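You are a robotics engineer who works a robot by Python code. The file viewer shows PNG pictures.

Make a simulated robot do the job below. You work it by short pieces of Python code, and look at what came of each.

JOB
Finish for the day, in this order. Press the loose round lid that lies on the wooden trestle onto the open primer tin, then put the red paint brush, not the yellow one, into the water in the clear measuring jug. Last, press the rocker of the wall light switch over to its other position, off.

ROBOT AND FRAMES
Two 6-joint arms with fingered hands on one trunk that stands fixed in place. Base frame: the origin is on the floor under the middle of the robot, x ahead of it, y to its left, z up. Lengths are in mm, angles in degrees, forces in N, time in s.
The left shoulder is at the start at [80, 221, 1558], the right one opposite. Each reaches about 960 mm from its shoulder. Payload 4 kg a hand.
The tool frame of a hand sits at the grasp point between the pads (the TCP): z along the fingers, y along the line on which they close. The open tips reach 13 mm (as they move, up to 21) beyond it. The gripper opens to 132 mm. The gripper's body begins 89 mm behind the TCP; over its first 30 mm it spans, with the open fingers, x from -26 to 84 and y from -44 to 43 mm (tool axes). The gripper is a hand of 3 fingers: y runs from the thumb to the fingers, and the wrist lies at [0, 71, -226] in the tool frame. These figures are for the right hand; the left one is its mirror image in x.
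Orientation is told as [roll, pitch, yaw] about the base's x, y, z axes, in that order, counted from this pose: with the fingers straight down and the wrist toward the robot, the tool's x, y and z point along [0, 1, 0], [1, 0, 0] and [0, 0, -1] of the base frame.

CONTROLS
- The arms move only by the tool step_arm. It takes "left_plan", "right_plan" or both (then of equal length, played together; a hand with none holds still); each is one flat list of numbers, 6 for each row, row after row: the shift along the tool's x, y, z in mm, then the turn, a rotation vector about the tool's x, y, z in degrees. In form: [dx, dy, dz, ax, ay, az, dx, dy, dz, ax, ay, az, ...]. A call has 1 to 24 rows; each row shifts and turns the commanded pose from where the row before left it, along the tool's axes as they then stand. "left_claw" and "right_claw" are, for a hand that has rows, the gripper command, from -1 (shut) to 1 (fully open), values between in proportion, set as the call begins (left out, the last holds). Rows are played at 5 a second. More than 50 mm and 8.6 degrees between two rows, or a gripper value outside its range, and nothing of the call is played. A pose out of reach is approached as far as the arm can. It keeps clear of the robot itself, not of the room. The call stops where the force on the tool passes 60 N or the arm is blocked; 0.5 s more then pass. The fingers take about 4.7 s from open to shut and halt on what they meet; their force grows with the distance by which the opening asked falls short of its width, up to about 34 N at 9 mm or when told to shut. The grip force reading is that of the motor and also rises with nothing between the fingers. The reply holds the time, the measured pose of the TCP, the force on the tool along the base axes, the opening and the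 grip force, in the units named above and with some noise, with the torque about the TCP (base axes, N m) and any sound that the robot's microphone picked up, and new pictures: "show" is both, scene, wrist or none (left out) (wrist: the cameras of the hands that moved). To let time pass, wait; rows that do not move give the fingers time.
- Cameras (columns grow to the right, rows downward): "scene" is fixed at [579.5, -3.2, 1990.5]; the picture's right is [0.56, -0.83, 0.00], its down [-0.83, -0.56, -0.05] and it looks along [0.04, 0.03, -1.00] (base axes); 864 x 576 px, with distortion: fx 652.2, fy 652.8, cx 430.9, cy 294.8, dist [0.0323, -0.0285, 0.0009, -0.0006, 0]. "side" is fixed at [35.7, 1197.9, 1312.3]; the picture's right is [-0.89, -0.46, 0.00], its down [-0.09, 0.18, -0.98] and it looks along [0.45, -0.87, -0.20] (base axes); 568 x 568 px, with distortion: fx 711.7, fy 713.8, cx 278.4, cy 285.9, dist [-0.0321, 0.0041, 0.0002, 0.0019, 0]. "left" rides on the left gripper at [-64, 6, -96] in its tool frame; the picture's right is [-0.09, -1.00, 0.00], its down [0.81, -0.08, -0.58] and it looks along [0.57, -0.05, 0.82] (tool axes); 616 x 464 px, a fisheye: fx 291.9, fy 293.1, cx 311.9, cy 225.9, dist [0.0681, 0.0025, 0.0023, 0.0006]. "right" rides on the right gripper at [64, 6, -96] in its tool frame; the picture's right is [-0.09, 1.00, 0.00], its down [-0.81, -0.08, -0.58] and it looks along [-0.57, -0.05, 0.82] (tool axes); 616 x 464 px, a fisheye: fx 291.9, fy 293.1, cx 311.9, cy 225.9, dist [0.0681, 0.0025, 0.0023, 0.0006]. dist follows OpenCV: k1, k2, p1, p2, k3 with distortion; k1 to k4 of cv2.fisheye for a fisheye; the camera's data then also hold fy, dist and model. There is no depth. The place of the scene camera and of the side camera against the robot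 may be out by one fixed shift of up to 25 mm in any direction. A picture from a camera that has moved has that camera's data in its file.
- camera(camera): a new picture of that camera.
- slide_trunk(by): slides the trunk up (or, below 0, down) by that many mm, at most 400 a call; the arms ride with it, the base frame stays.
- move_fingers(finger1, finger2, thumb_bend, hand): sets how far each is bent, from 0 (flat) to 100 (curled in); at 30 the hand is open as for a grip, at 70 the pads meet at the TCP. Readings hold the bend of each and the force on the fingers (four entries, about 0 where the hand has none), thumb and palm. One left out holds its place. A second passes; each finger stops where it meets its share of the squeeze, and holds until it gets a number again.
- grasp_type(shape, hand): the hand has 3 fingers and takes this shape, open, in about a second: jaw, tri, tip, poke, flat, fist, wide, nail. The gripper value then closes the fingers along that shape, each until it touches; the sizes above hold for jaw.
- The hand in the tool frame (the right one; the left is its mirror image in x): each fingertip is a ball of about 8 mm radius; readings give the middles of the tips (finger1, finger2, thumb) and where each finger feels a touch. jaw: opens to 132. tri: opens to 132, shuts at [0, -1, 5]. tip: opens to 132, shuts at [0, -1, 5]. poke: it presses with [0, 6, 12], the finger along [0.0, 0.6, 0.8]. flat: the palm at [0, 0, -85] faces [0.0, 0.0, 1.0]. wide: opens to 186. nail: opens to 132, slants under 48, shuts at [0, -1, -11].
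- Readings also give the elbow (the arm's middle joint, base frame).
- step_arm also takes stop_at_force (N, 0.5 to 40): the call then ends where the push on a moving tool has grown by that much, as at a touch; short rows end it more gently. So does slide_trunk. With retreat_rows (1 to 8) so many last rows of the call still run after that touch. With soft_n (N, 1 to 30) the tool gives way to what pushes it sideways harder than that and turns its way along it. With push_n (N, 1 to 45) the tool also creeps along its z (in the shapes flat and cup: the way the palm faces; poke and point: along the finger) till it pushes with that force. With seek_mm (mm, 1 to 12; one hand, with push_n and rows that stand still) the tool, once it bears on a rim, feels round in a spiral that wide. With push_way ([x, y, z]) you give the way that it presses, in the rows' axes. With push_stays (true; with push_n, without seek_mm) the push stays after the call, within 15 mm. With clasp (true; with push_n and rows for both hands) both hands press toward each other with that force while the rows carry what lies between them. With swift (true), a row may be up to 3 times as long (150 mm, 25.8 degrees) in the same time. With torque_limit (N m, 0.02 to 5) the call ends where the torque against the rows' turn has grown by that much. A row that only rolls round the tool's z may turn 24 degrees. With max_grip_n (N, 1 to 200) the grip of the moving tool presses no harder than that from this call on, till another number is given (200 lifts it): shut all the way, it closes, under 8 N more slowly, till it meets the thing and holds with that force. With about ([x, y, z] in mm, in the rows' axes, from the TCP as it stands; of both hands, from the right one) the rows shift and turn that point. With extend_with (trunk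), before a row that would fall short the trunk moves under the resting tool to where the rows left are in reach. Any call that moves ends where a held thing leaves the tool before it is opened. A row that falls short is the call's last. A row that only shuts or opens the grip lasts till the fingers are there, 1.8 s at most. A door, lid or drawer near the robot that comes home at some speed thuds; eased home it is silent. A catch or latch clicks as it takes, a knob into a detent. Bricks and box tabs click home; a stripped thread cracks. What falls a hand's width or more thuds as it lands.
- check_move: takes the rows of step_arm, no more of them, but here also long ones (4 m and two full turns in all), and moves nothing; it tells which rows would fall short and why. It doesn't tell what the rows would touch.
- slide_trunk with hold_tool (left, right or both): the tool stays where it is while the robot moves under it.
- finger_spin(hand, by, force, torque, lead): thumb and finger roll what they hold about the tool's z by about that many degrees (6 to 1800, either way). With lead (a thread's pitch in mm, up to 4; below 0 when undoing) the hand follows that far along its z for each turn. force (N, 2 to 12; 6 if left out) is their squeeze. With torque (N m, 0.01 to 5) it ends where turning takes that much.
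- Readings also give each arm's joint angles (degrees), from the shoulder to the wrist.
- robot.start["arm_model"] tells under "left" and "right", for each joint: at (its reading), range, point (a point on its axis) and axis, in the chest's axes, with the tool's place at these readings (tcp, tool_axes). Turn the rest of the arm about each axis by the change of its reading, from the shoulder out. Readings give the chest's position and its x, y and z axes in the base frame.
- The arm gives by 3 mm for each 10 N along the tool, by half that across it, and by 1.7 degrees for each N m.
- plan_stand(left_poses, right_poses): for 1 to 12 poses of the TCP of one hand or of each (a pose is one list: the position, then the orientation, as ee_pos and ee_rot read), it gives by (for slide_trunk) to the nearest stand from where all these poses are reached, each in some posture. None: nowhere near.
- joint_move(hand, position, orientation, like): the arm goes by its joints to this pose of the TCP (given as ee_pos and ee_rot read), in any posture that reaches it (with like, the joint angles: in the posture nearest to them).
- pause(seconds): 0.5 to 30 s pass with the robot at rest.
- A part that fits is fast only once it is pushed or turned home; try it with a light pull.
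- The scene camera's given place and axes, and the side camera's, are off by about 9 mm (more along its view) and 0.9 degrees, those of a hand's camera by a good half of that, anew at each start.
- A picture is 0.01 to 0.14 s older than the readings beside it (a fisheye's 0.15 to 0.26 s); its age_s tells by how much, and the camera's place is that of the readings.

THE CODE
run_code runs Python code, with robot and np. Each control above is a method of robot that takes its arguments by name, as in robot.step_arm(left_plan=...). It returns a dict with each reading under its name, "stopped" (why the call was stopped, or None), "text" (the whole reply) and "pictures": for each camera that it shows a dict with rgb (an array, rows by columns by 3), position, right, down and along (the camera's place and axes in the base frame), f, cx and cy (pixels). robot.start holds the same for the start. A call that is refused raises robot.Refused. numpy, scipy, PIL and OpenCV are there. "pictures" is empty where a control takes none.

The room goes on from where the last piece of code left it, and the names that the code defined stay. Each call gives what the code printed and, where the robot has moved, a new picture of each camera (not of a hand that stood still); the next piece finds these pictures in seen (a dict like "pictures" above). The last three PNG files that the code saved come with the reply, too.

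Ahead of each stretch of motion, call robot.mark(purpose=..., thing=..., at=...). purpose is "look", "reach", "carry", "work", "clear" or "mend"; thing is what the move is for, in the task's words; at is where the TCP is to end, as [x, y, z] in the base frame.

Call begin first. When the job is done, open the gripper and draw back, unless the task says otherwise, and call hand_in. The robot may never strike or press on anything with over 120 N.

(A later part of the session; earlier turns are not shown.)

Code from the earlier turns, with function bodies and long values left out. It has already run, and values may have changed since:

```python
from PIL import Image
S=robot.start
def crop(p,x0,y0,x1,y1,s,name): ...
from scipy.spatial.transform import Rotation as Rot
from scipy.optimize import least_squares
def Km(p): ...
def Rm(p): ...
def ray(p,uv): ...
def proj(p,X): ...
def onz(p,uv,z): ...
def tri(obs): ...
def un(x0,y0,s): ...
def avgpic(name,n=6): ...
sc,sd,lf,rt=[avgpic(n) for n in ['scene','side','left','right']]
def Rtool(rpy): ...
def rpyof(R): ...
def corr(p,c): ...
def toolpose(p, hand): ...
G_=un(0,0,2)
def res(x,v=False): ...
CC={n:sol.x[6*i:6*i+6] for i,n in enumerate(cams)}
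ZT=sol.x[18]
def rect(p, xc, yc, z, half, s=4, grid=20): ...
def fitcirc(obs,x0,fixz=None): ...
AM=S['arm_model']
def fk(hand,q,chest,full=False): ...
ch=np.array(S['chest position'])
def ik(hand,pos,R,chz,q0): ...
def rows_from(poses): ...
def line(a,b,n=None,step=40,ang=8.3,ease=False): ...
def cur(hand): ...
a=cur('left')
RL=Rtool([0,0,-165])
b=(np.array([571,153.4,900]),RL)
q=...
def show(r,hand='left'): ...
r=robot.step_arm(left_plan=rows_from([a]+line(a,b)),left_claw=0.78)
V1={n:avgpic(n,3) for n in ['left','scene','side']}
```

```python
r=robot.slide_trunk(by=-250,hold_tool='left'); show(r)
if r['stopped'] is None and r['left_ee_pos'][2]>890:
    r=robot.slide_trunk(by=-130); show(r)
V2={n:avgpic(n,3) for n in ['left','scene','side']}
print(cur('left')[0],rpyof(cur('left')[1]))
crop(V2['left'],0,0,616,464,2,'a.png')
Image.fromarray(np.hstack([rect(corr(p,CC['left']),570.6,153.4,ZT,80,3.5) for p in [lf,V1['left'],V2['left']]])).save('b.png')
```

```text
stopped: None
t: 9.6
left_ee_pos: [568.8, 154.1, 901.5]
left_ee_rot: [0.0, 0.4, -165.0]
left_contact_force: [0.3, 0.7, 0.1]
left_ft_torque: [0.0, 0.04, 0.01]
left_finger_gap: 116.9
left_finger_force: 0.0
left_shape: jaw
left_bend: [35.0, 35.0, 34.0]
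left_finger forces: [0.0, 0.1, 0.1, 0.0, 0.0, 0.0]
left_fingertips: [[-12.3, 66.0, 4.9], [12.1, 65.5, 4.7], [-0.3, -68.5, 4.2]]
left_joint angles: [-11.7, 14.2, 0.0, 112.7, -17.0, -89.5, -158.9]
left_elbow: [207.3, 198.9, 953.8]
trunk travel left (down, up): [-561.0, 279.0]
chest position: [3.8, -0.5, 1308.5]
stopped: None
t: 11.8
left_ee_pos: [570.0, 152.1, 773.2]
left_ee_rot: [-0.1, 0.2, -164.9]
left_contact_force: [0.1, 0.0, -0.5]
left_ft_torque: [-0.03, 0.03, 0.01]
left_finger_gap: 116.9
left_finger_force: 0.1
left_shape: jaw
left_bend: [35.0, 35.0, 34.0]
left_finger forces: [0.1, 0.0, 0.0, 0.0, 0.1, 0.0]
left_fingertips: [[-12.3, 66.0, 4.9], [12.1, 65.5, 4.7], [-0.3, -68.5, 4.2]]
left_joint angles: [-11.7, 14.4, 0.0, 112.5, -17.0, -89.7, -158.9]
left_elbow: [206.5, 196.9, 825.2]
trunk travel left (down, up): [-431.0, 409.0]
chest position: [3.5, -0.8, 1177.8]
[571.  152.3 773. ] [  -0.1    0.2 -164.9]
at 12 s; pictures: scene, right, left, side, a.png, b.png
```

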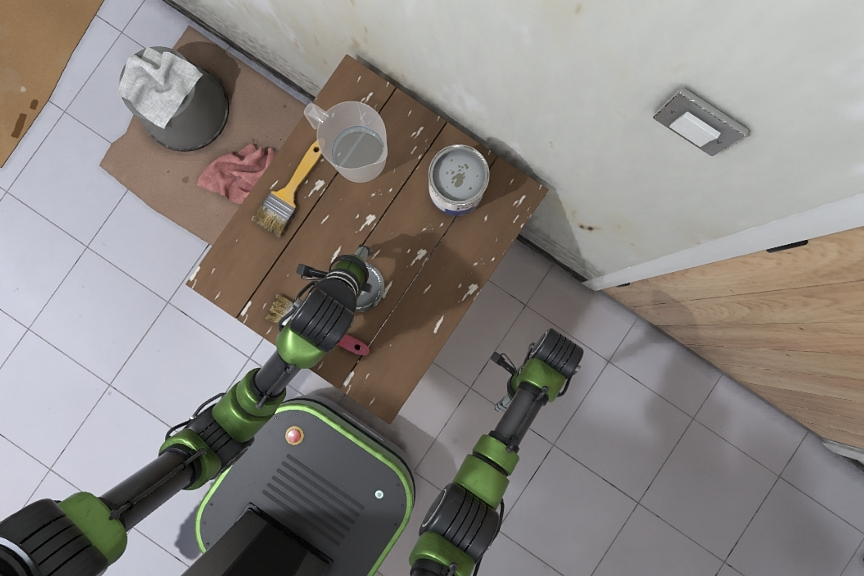

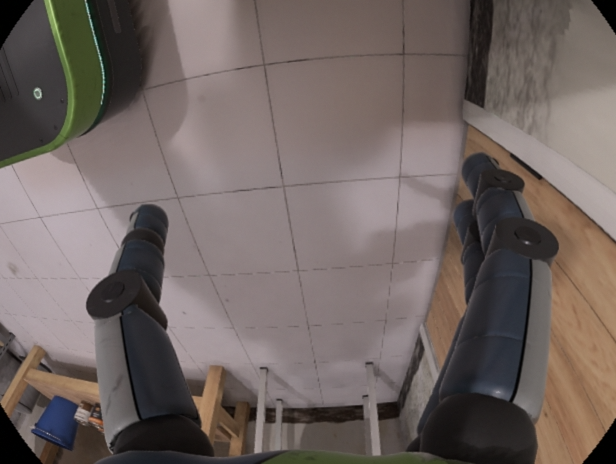

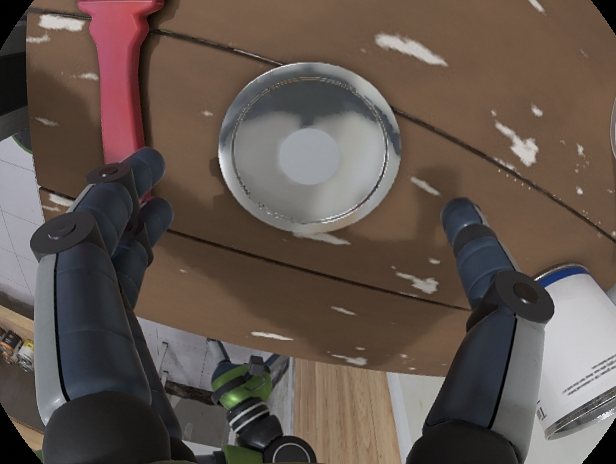

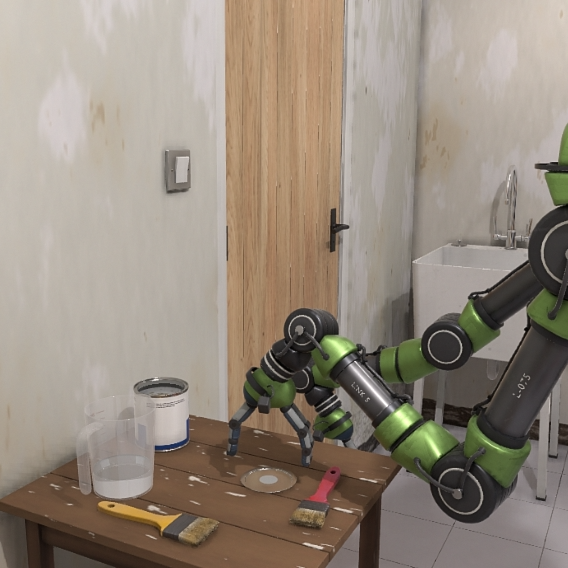

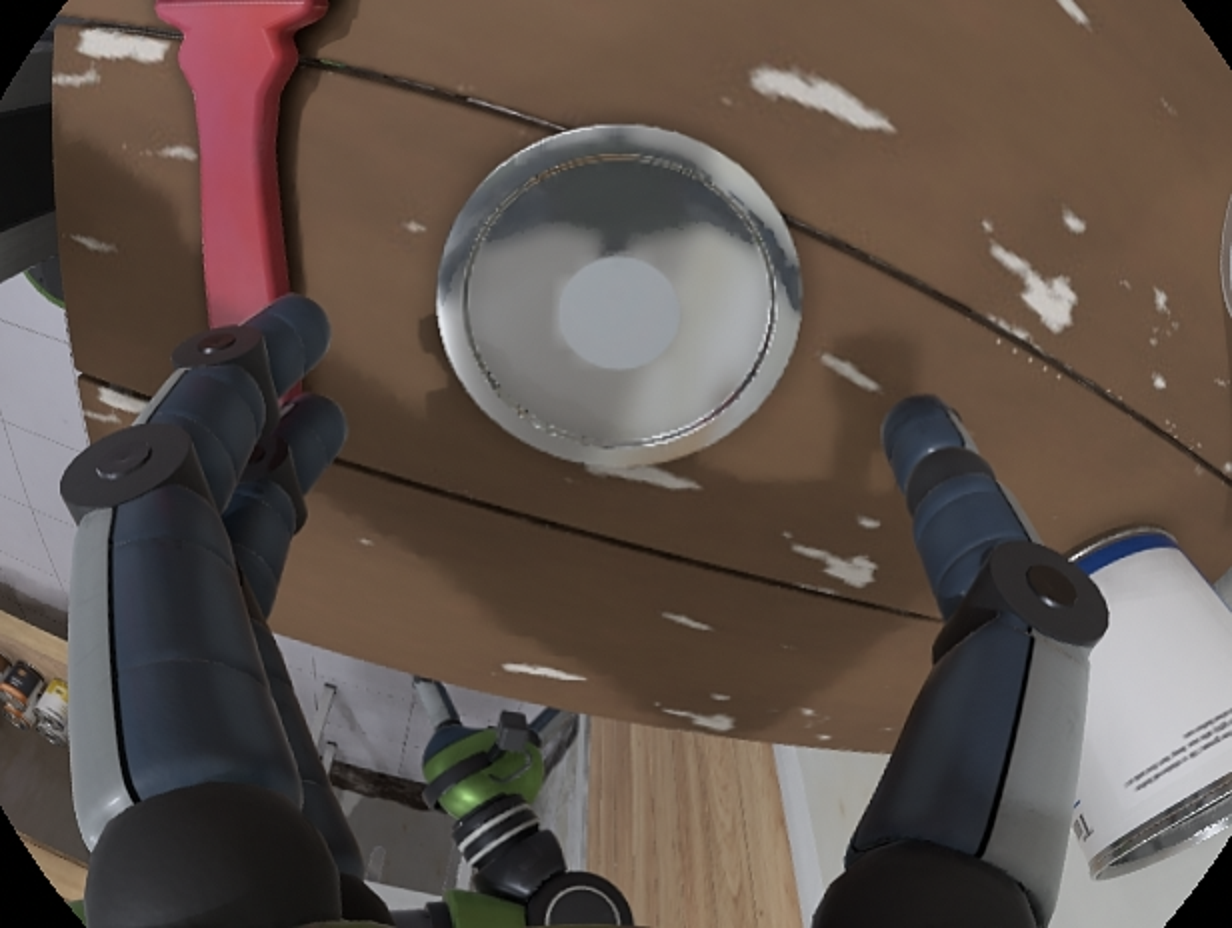

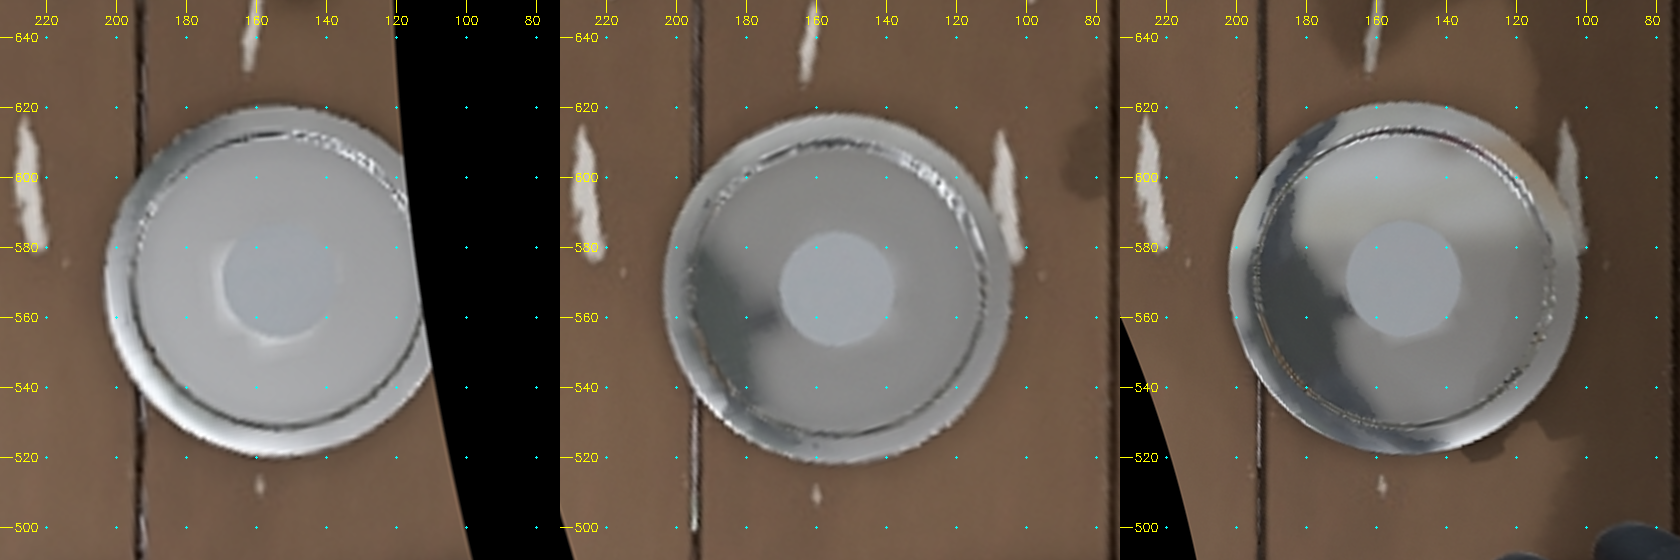

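```python
a=cur('left')
b=(np.array([570.6,153.1,737]),a[1])
r=robot.step_arm(left_plan=rows_from([a]+line(a,b,n=3)),left_claw=0.68,stop_at_force=4); show(r)
r=robot.step_arm(left_plan=[0]*6*5,push_n=3); show(r)
V3={n:avgpic(n,3) for n in ['left','side']}
print(cur('left')[0],rpyof(cur('left')[1]))
crop(V3['left'],0,0,616,464,2,'a.png')
crop(V3['side'],210,420,340,510,9,'b.png')
```

```text
stopped: None
t: 13.7
left_ee_pos: [567.7, 154.7, 734.9]
left_ee_rot: [-0.1, 0.2, -164.9]
left_contact_force: [0.7, 0.0, 0.4]
left_ft_torque: [-0.03, 0.04, -0.03]
left_finger_gap: 110.5
left_finger_force: 0.1
left_shape: jaw
left_bend: [37.0, 37.0, 36.0]
left_finger forces: [0.0, 0.0, 0.0, 0.0, 0.0, 0.0]
left_fingertips: [[-12.2, 62.9, 4.5], [12.2, 63.3, 4.6], [0.4, -64.6, 4.1]]
left_joint angles: [-11.6, 11.6, 0.0, 109.5, -17.0, -84.1, -157.3]
left_elbow: [192.9, 198.8, 819.7]
left joints allow a turn about the tool's z of: [10.0, -60.0]
trunk travel left (down, up): [-431.0, 409.0]
chest position: [3.6, -0.8, 1177.7]
stopped: None
t: 14.9
left_ee_pos: [568.3, 153.7, 732.1]
left_ee_rot: [-0.1, 0.0, -165.0]
left_contact_force: [0.2, 1.2, 3.6]
left_mean force: [0.07, 0.3, 1.25]
left_ft_torque: [-0.02, 0.14, -0.05]
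left_finger_gap: 110.2
left_finger_force: 0.2
left_shape: jaw
left_bend: [37.0, 37.0, 36.0]
left_finger forces: [2.2, 1.0, 0.1, 0.1, 0.8, 0.0]
left_fingertips: [[-12.2, 62.9, 4.5], [12.2, 63.3, 4.6], [0.4, -64.6, 4.1]]
left_touch: [[-13.5, 68.3, 13.1], [9.5, 68.0, 13.1], [-0.7, -64.6, 13.6]]
left_joint angles: [-11.5, 11.6, 0.0, 108.8, -16.9, -83.7, -157.2]
left_elbow: [191.2, 200.0, 819.8]
left joints allow a turn about the tool's z of: [10.0, -60.0]
trunk travel left (down, up): [-431.0, 409.0]
chest position: [3.2, -0.8, 1177.8]
[570.7 153.7 731.6] [  -0.1    0.  -165. ]
at 15 s; pictures: scene, left, side, a.png, b.png
```

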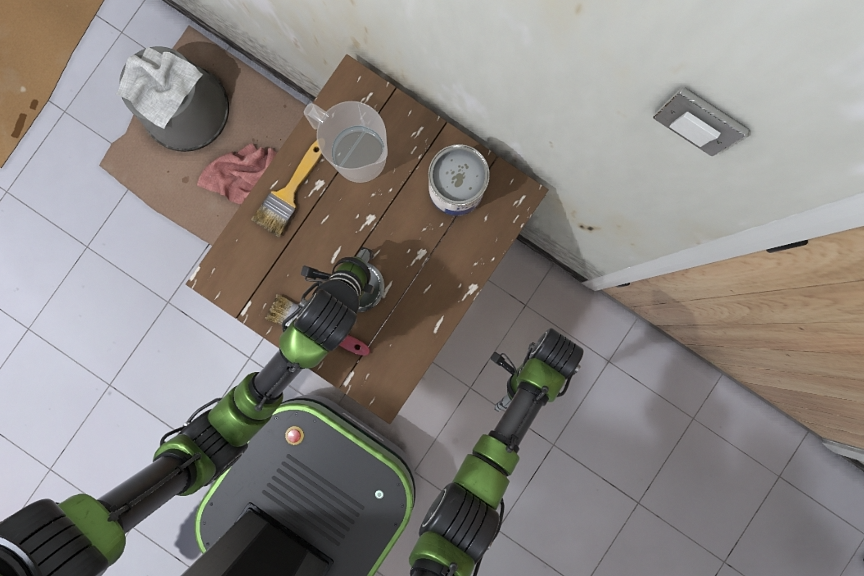

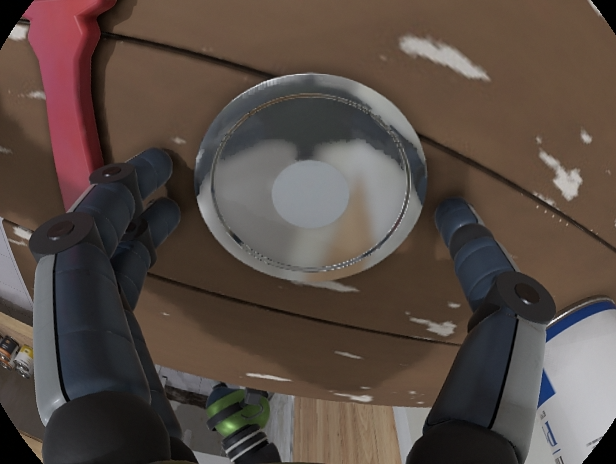

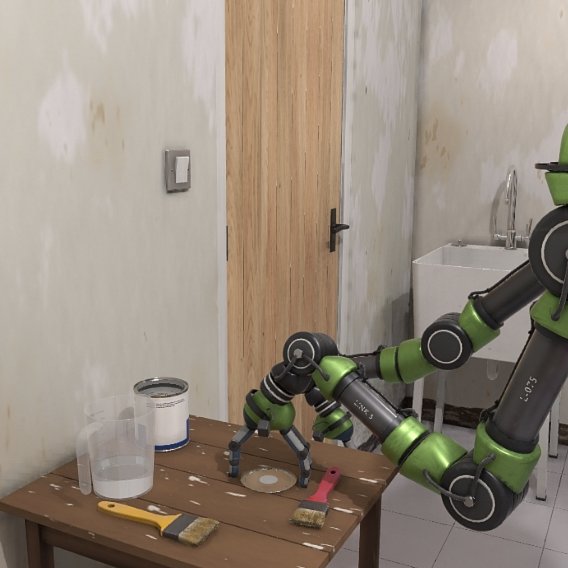

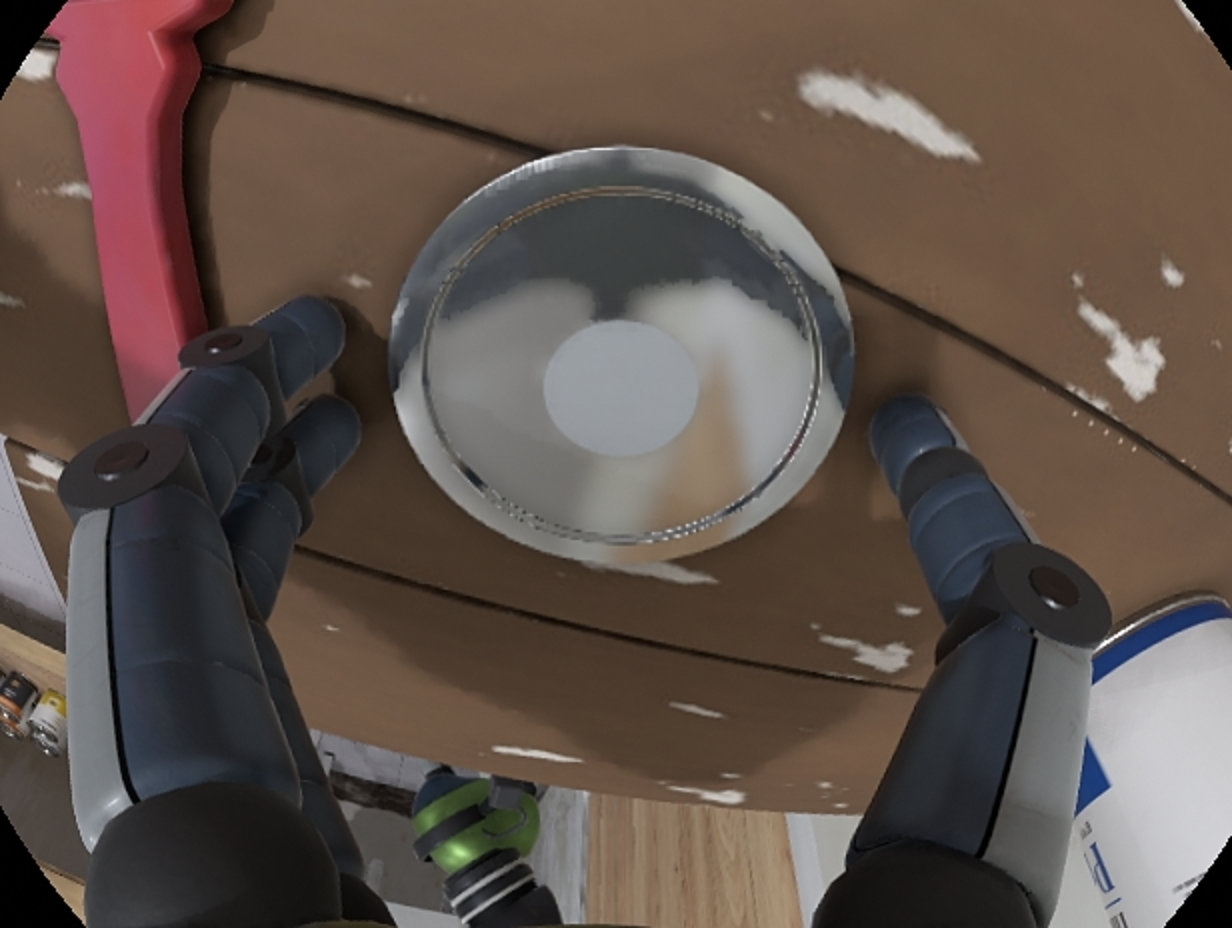

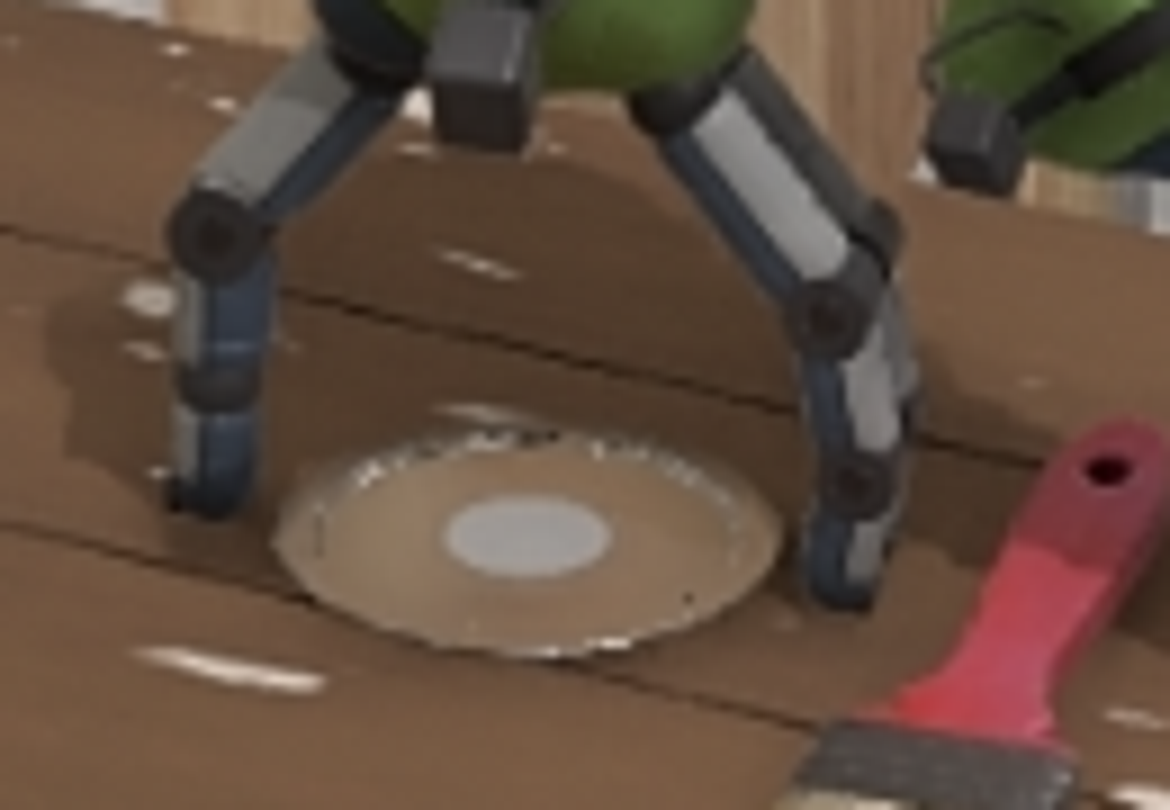

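```python
r=robot.step_arm(left_plan=[0]*6*8,left_claw=-1,max_grip_n=8,push_n=3); show(r)
V4={n:avgpic(n,3) for n in ['left','side']}
print(cur('left')[0],rpyof(cur('left')[1]))
crop(V4['left'],0,0,616,464,2,'a.png')
crop(V4['side'],210,420,340,510,9,'b.png')
```

```text
stopped: None
t: 18.1
left_ee_pos: [569.0, 154.6, 735.2]
left_ee_rot: [0.0, -0.1, -164.9]
left_contact_force: [-0.2, 0.0, 4.6]
left_mean force: [-0.5, -0.45, 4.53]
left_ft_torque: [-0.02, 0.17, 0.0]
left_finger_gap: 78.5
left_finger_force: 8.3
left_shape: jaw
left_bend: [45.0, 45.0, 47.0]
left_finger forces: [4.0, 4.5, 0.1, 0.0, 6.6, 0.0]
left_fingertips: [[-12.2, 48.9, 4.9], [11.9, 48.9, 4.7], [-0.7, -47.5, 3.6]]
left_touch: [[-10.1, 48.9, 13.1], [8.6, 51.5, 12.6], [-5.2, -51.8, 13.4]]
left_joint angles: [-11.5, 11.8, 0.0, 109.1, -16.8, -84.3, -157.3]
left_elbow: [191.2, 200.0, 819.8]
left joints allow a turn about the tool's z of: [10.0, -60.0]
trunk travel left (down, up): [-431.0, 409.0]
chest position: [3.2, -1.0, 1177.7]
[568.2 153.7 734.7] [   0.1   -0.2 -164.9]
at 18 s; pictures: scene, left, side, a.png, b.png
```

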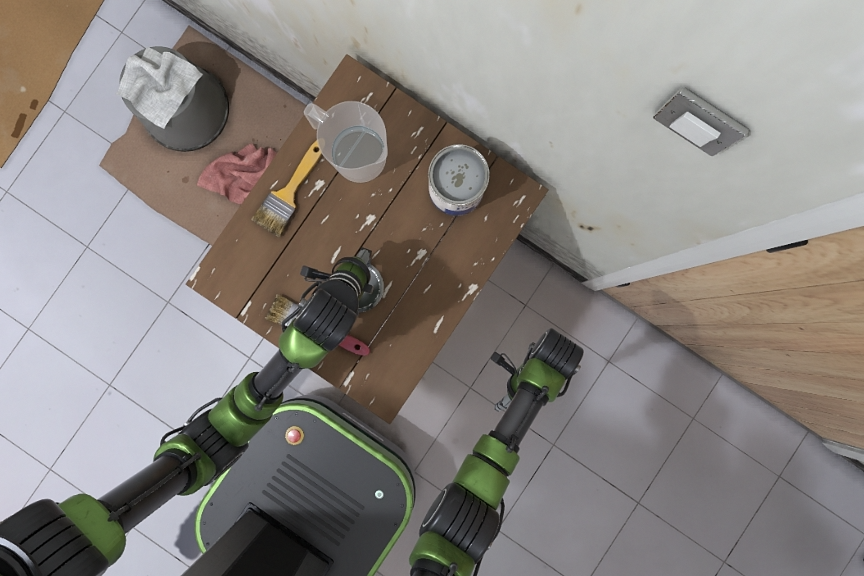

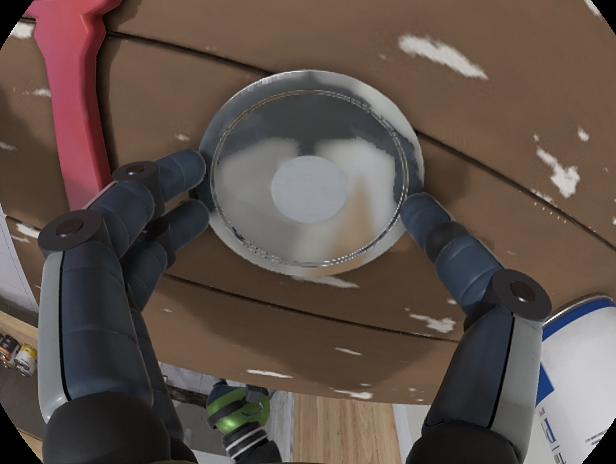

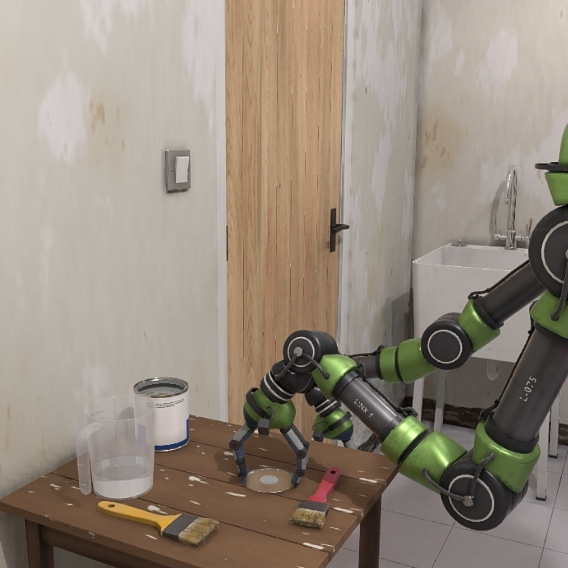

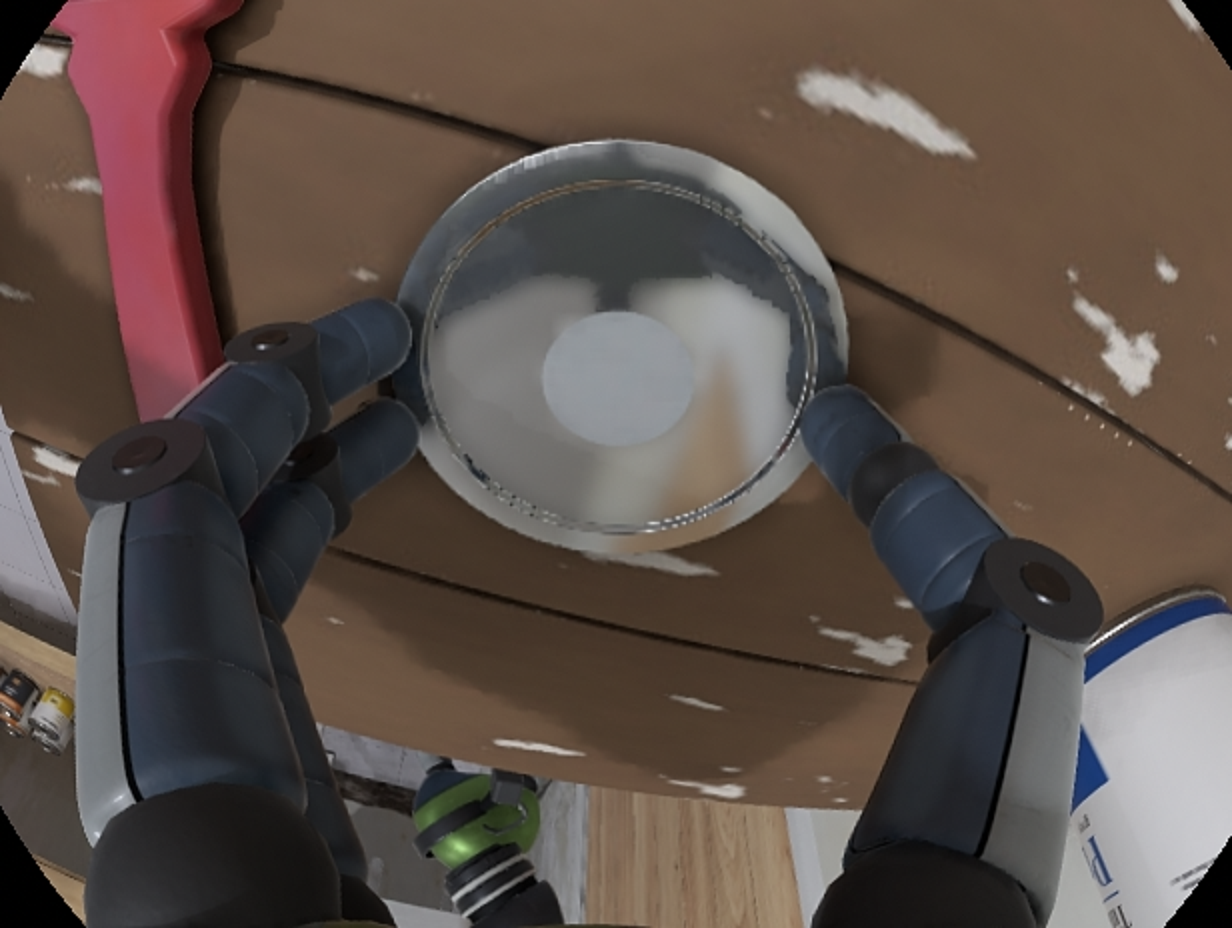

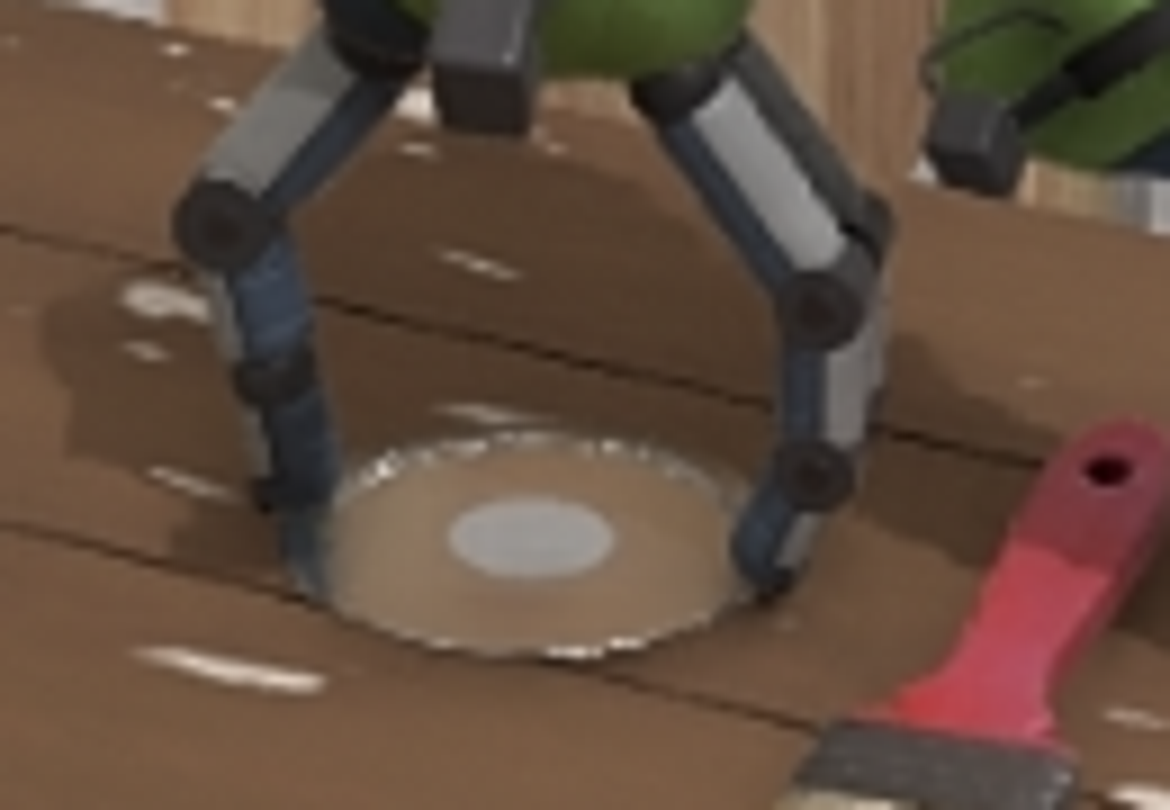

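```python
robot.mark(purpose='carry',thing='loose round lid',at=[835.7,103.4,850])
r=robot.step_arm(left_plan=[0,0,-2,0,0,0, 0,0,-4,0,0,0, 0,0,-6,0,0,0]); show(r)
V5={n:avgpic(n,3) for n in ['left','side']}
print(cur('left')[0],rpyof(cur('left')[1]))
crop(V5['left'],0,0,616,464,2,'a.png')
crop(V5['side'],210,420,340,510,9,'b.png')
```

```text
stopped: None
t: 19.2
left_ee_pos: [568.1, 154.9, 746.2]
left_ee_rot: [0.0, 0.2, -164.9]
left_contact_force: [-0.9, 0.1, 0.9]
left_ft_torque: [-0.01, 0.0, 0.0]
left_finger_gap: 78.7
left_finger_force: 8.3
left_shape: jaw
left_bend: [46.0, 45.0, 47.0]
left_finger forces: [3.6, 3.8, 0.1, 0.0, 6.7, 0.0]
left_fingertips: [[-11.9, 47.9, 5.2], [11.9, 48.9, 4.7], [-0.7, -47.5, 3.6]]
left_touch: [[-8.1, 50.3, 13.1], [7.8, 50.7, 13.3], [-4.4, -51.6, 13.3]]
left_joint angles: [-11.6, 12.2, 0.0, 110.4, -16.9, -85.6, -157.8]
left_elbow: [195.1, 193.2, 821.4]
left joints allow a turn about the tool's z of: [10.0, -60.0]
trunk travel left (down, up): [-431.0, 409.0]
chest position: [3.7, -0.8, 1177.7]
[569.4 153.5 745.6] [  -0.1    0.2 -164.9]
at 19 s; pictures: scene, left, side, a.png, b.png
```

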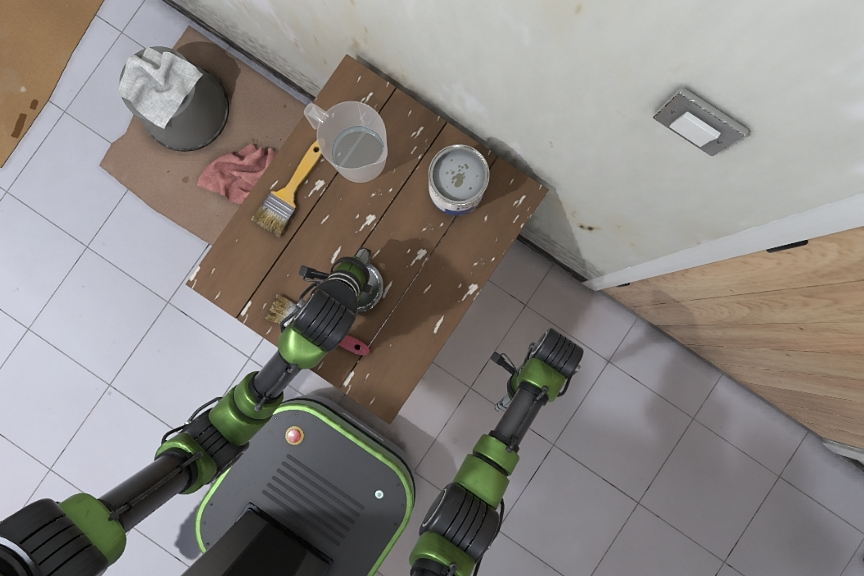

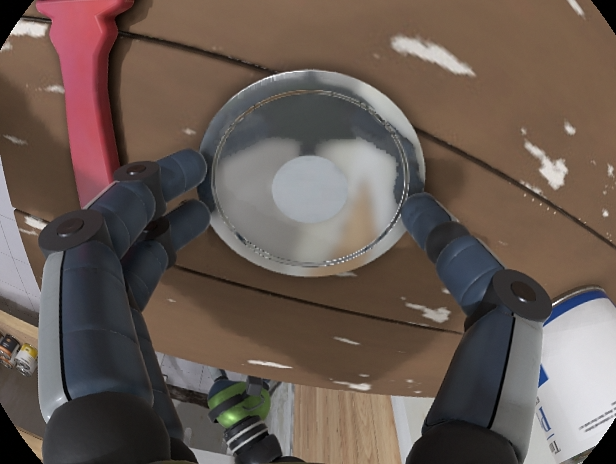

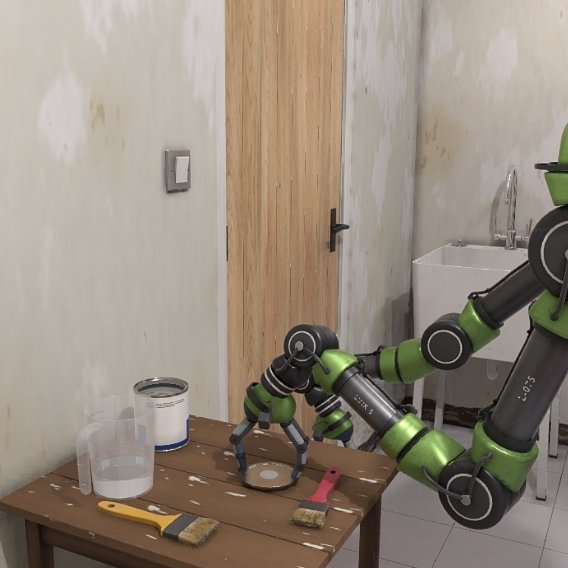

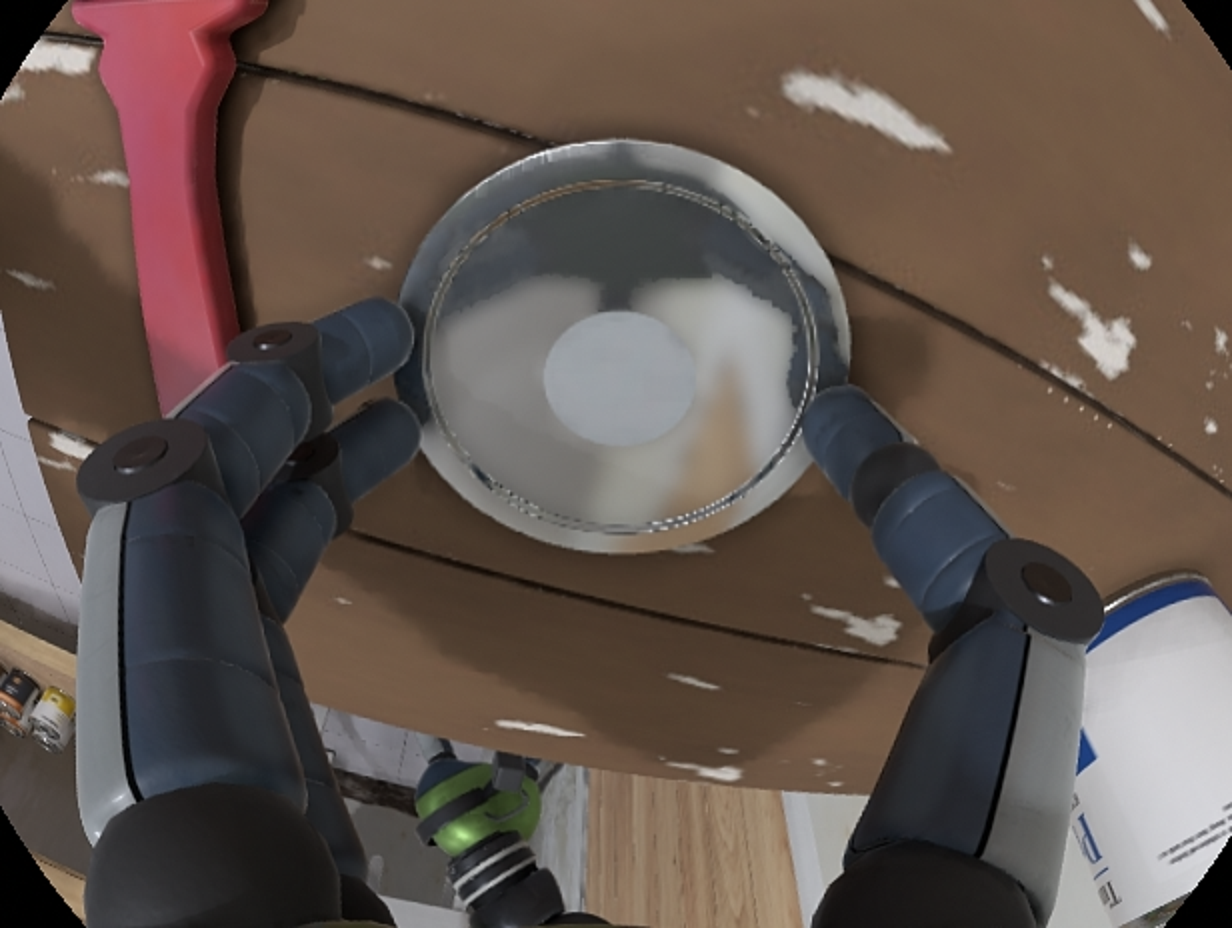

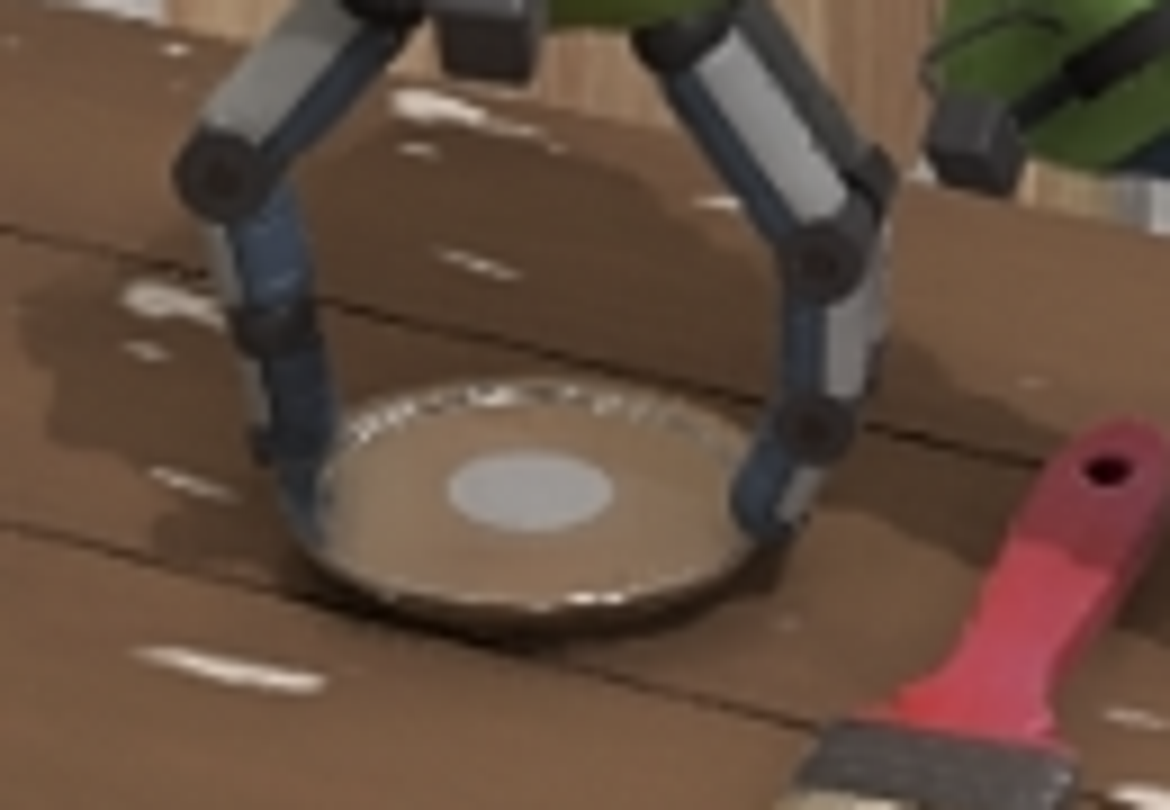

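```python
def bez(pts,n,Ra,Rb=None,r0=0,r1=1):
    pts=np.array(pts,float); t=np.linspace(0,1,400)
    from math import comb
    k=len(pts)-1; C=sum(comb(k,i)*((1-t)**(k-i)*t**i)[:,None]*pts[i] for i in range(k+1))
    L=np.r_[0,np.cumsum(np.linalg.norm(np.diff(C,axis=0),axis=1))]
    u=np.arange(1,n+1)/n; u=.25*u+.75*(3*u**2-2*u**3)
    rv=np.zeros(3) if Rb is None else Rot.from_matrix(Ra.T@Rb).as_rotvec()
    return [(np.array([np.interp(s*L[-1],L,C[:,j]) for j in range(3)]),Ra@Rot.from_rotvec(rv*np.clip((s-r0)/(r1-r0),0,1)).as_matrix()) for s in u]
a=cur('left')
path=bez([a[0],[575,153,900],[660,130,890],[834.5,103.4,876]],20,a[1],RL)
print([np.round(p) for p,R in path])
rows=rows_from([a]+path)
c=robot.check_move(left_plan=rows);print(c['text'])
if 'every row' in c['text']:
    r=robot.step_arm(left_plan=rows); show(r)
    V6={n:avgpic(n,4) for n in ['left','side','scene']}
    print(cur('left')[0],rpyof(cur('left')[1]))
    crop(V6['left'],0,0,616,464,2,'a.png')
    crop(V6['side'],110,330,220,430,9,'b.png')
```

```text
[array([570., 154., 752.]), array([570., 153., 762.]), array([572., 153., 775.]), array([574., 153., 791.]), array([579., 152., 809.]), array([586., 150., 828.]), array([598., 147., 846.]), array([615., 143., 862.]), array([636., 139., 873.]), array([659., 134., 879.]), array([683., 129., 882.]), array([706., 125., 883.]), array([729., 121., 883.]), array([751., 117., 882.]), array([771., 114., 881.]), array([789., 111., 880.]), array([805., 108., 878.]), array([818., 106., 877.]), array([828., 104., 877.]), array([834., 103., 876.])]
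every row is in reach
left fingertips at the last pose, as now bent (base frame): [[784.0, 103.0, 871.0], [790.0, 79.0, 871.0], [880.0, 116.0, 872.0]]
stopped: None
t: 23.6
left_ee_pos: [835.5, 104.5, 875.5]
left_ee_rot: [0.0, 0.1, -164.9]
left_contact_force: [-0.6, -0.4, -0.6]
left_ft_torque: [-0.05, 0.01, 0.01]
left_finger_gap: 78.7
left_finger_force: 7.7
left_shape: jaw
left_bend: [46.0, 45.0, 47.0]
left_finger forces: [3.6, 3.9, 0.0, 0.0, 6.7, 0.0]
left_fingertips: [[-11.9, 47.9, 5.2], [11.9, 48.9, 4.7], [-0.7, -47.5, 3.6]]
left_touch: [[-8.9, 49.6, 13.4], [7.8, 50.2, 14.4], [-5.0, -52.1, 13.2]]
left_joint angles: [-11.3, 64.9, 0.0, 39.9, -18.0, -68.6, -152.6]
left_elbow: [430.3, 151.2, 1054.7]
left joints allow a turn about the tool's z of: [10.0, -20.0]
trunk travel left (down, up): [-431.0, 409.0]
chest position: [4.8, -0.4, 1178.0]
[836.3 103.8 877.2] [  -0.1    0.1 -164.9]
at 24 s; pictures: scene, left, side, a.png, b.png
```

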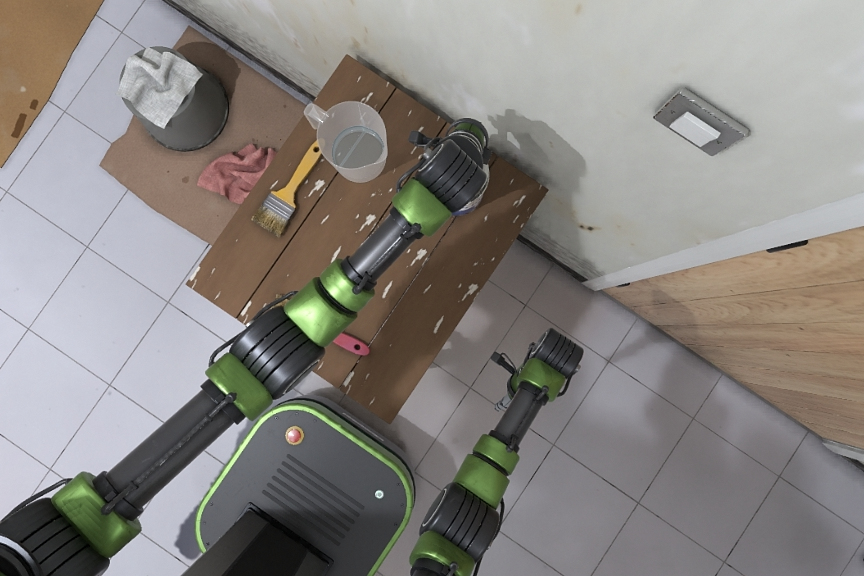

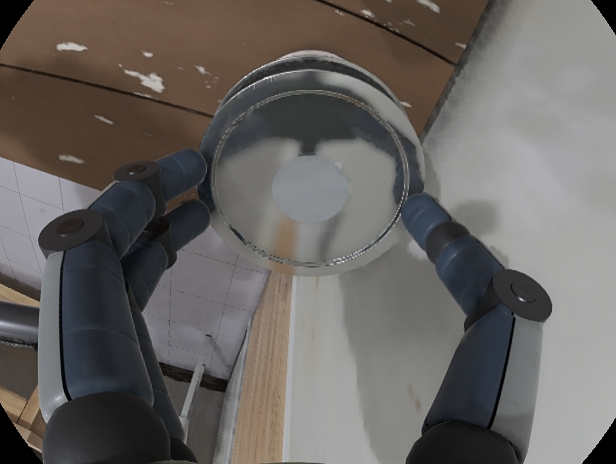

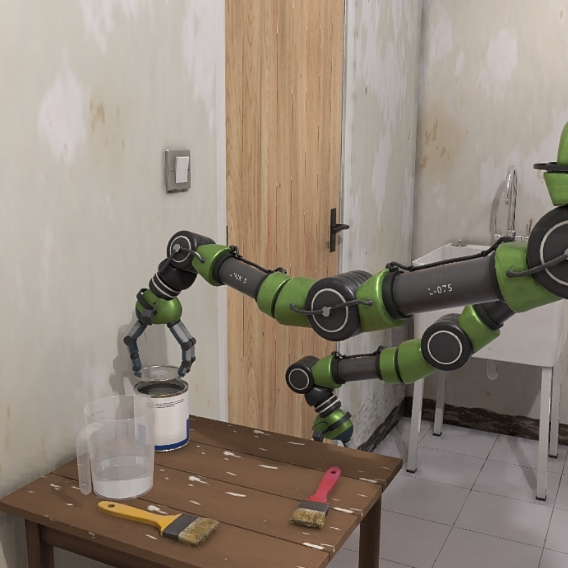

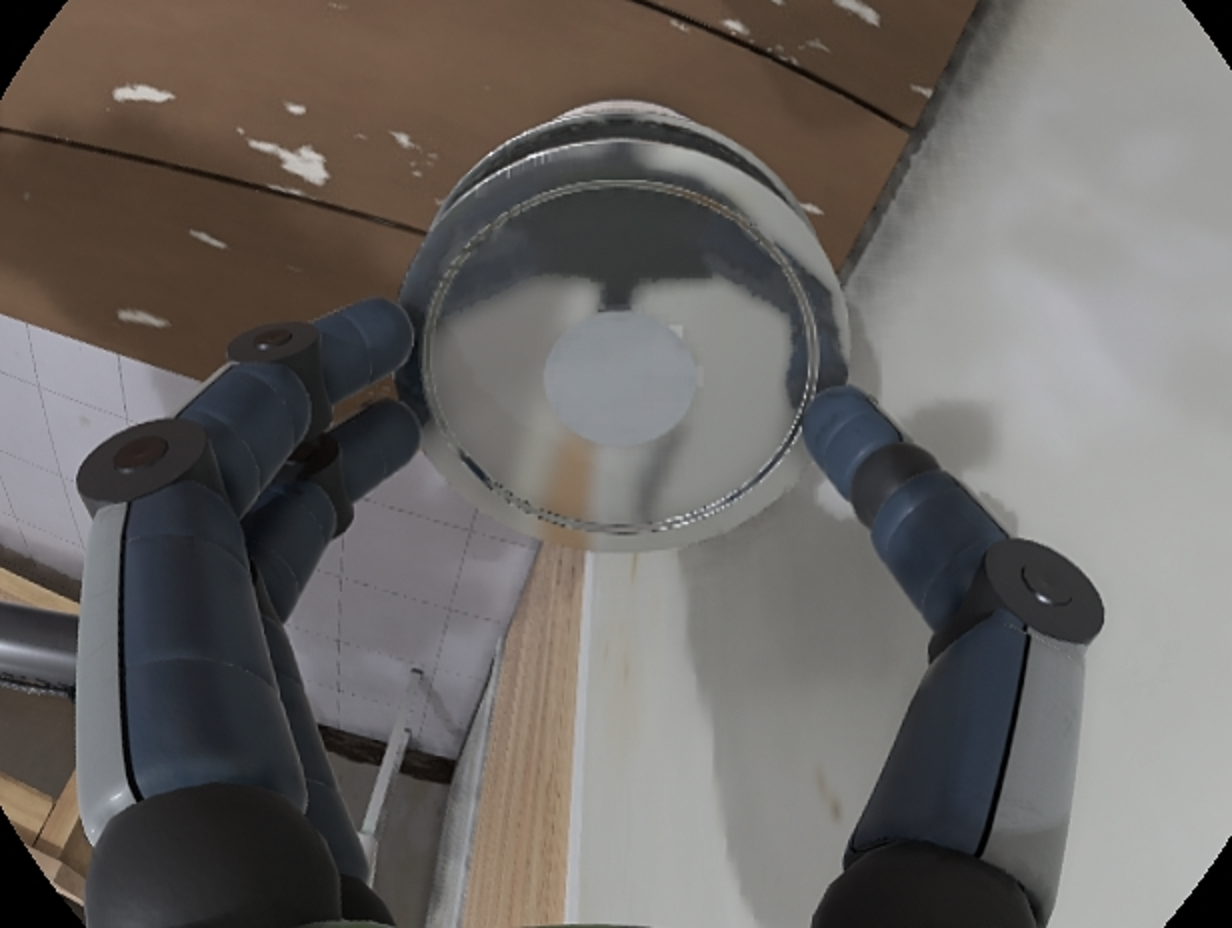

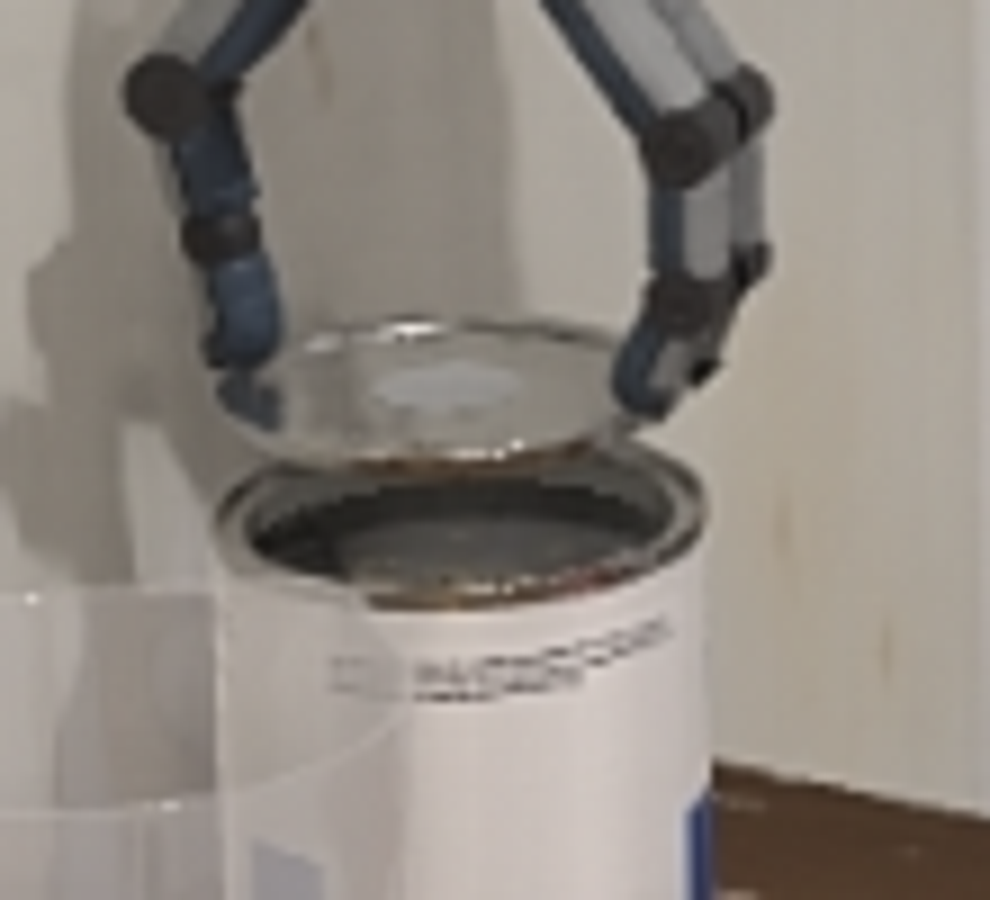

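```python
L6=corr(V6['left'],CC['left']);S6=corr(V6['side'],CC['side'])
M_=un(110,330,9)
print('dab',tri([(L6,G_(620,379)),(S6,M_(444,386))]))
crop(V6['left'],190,35,440,165,6,'a.png')
Image.fromarray(np.hstack([rect(L6,836,104,z,70,5,10) for z in [863,834]])).save('b.png')
```

```text
dab (array([836.9, 105.3, 863.2]), [array([ 1.7, -0.7]), array([ 0.4, -0.1])])
at 24 s; pictures: a.png, b.png
```

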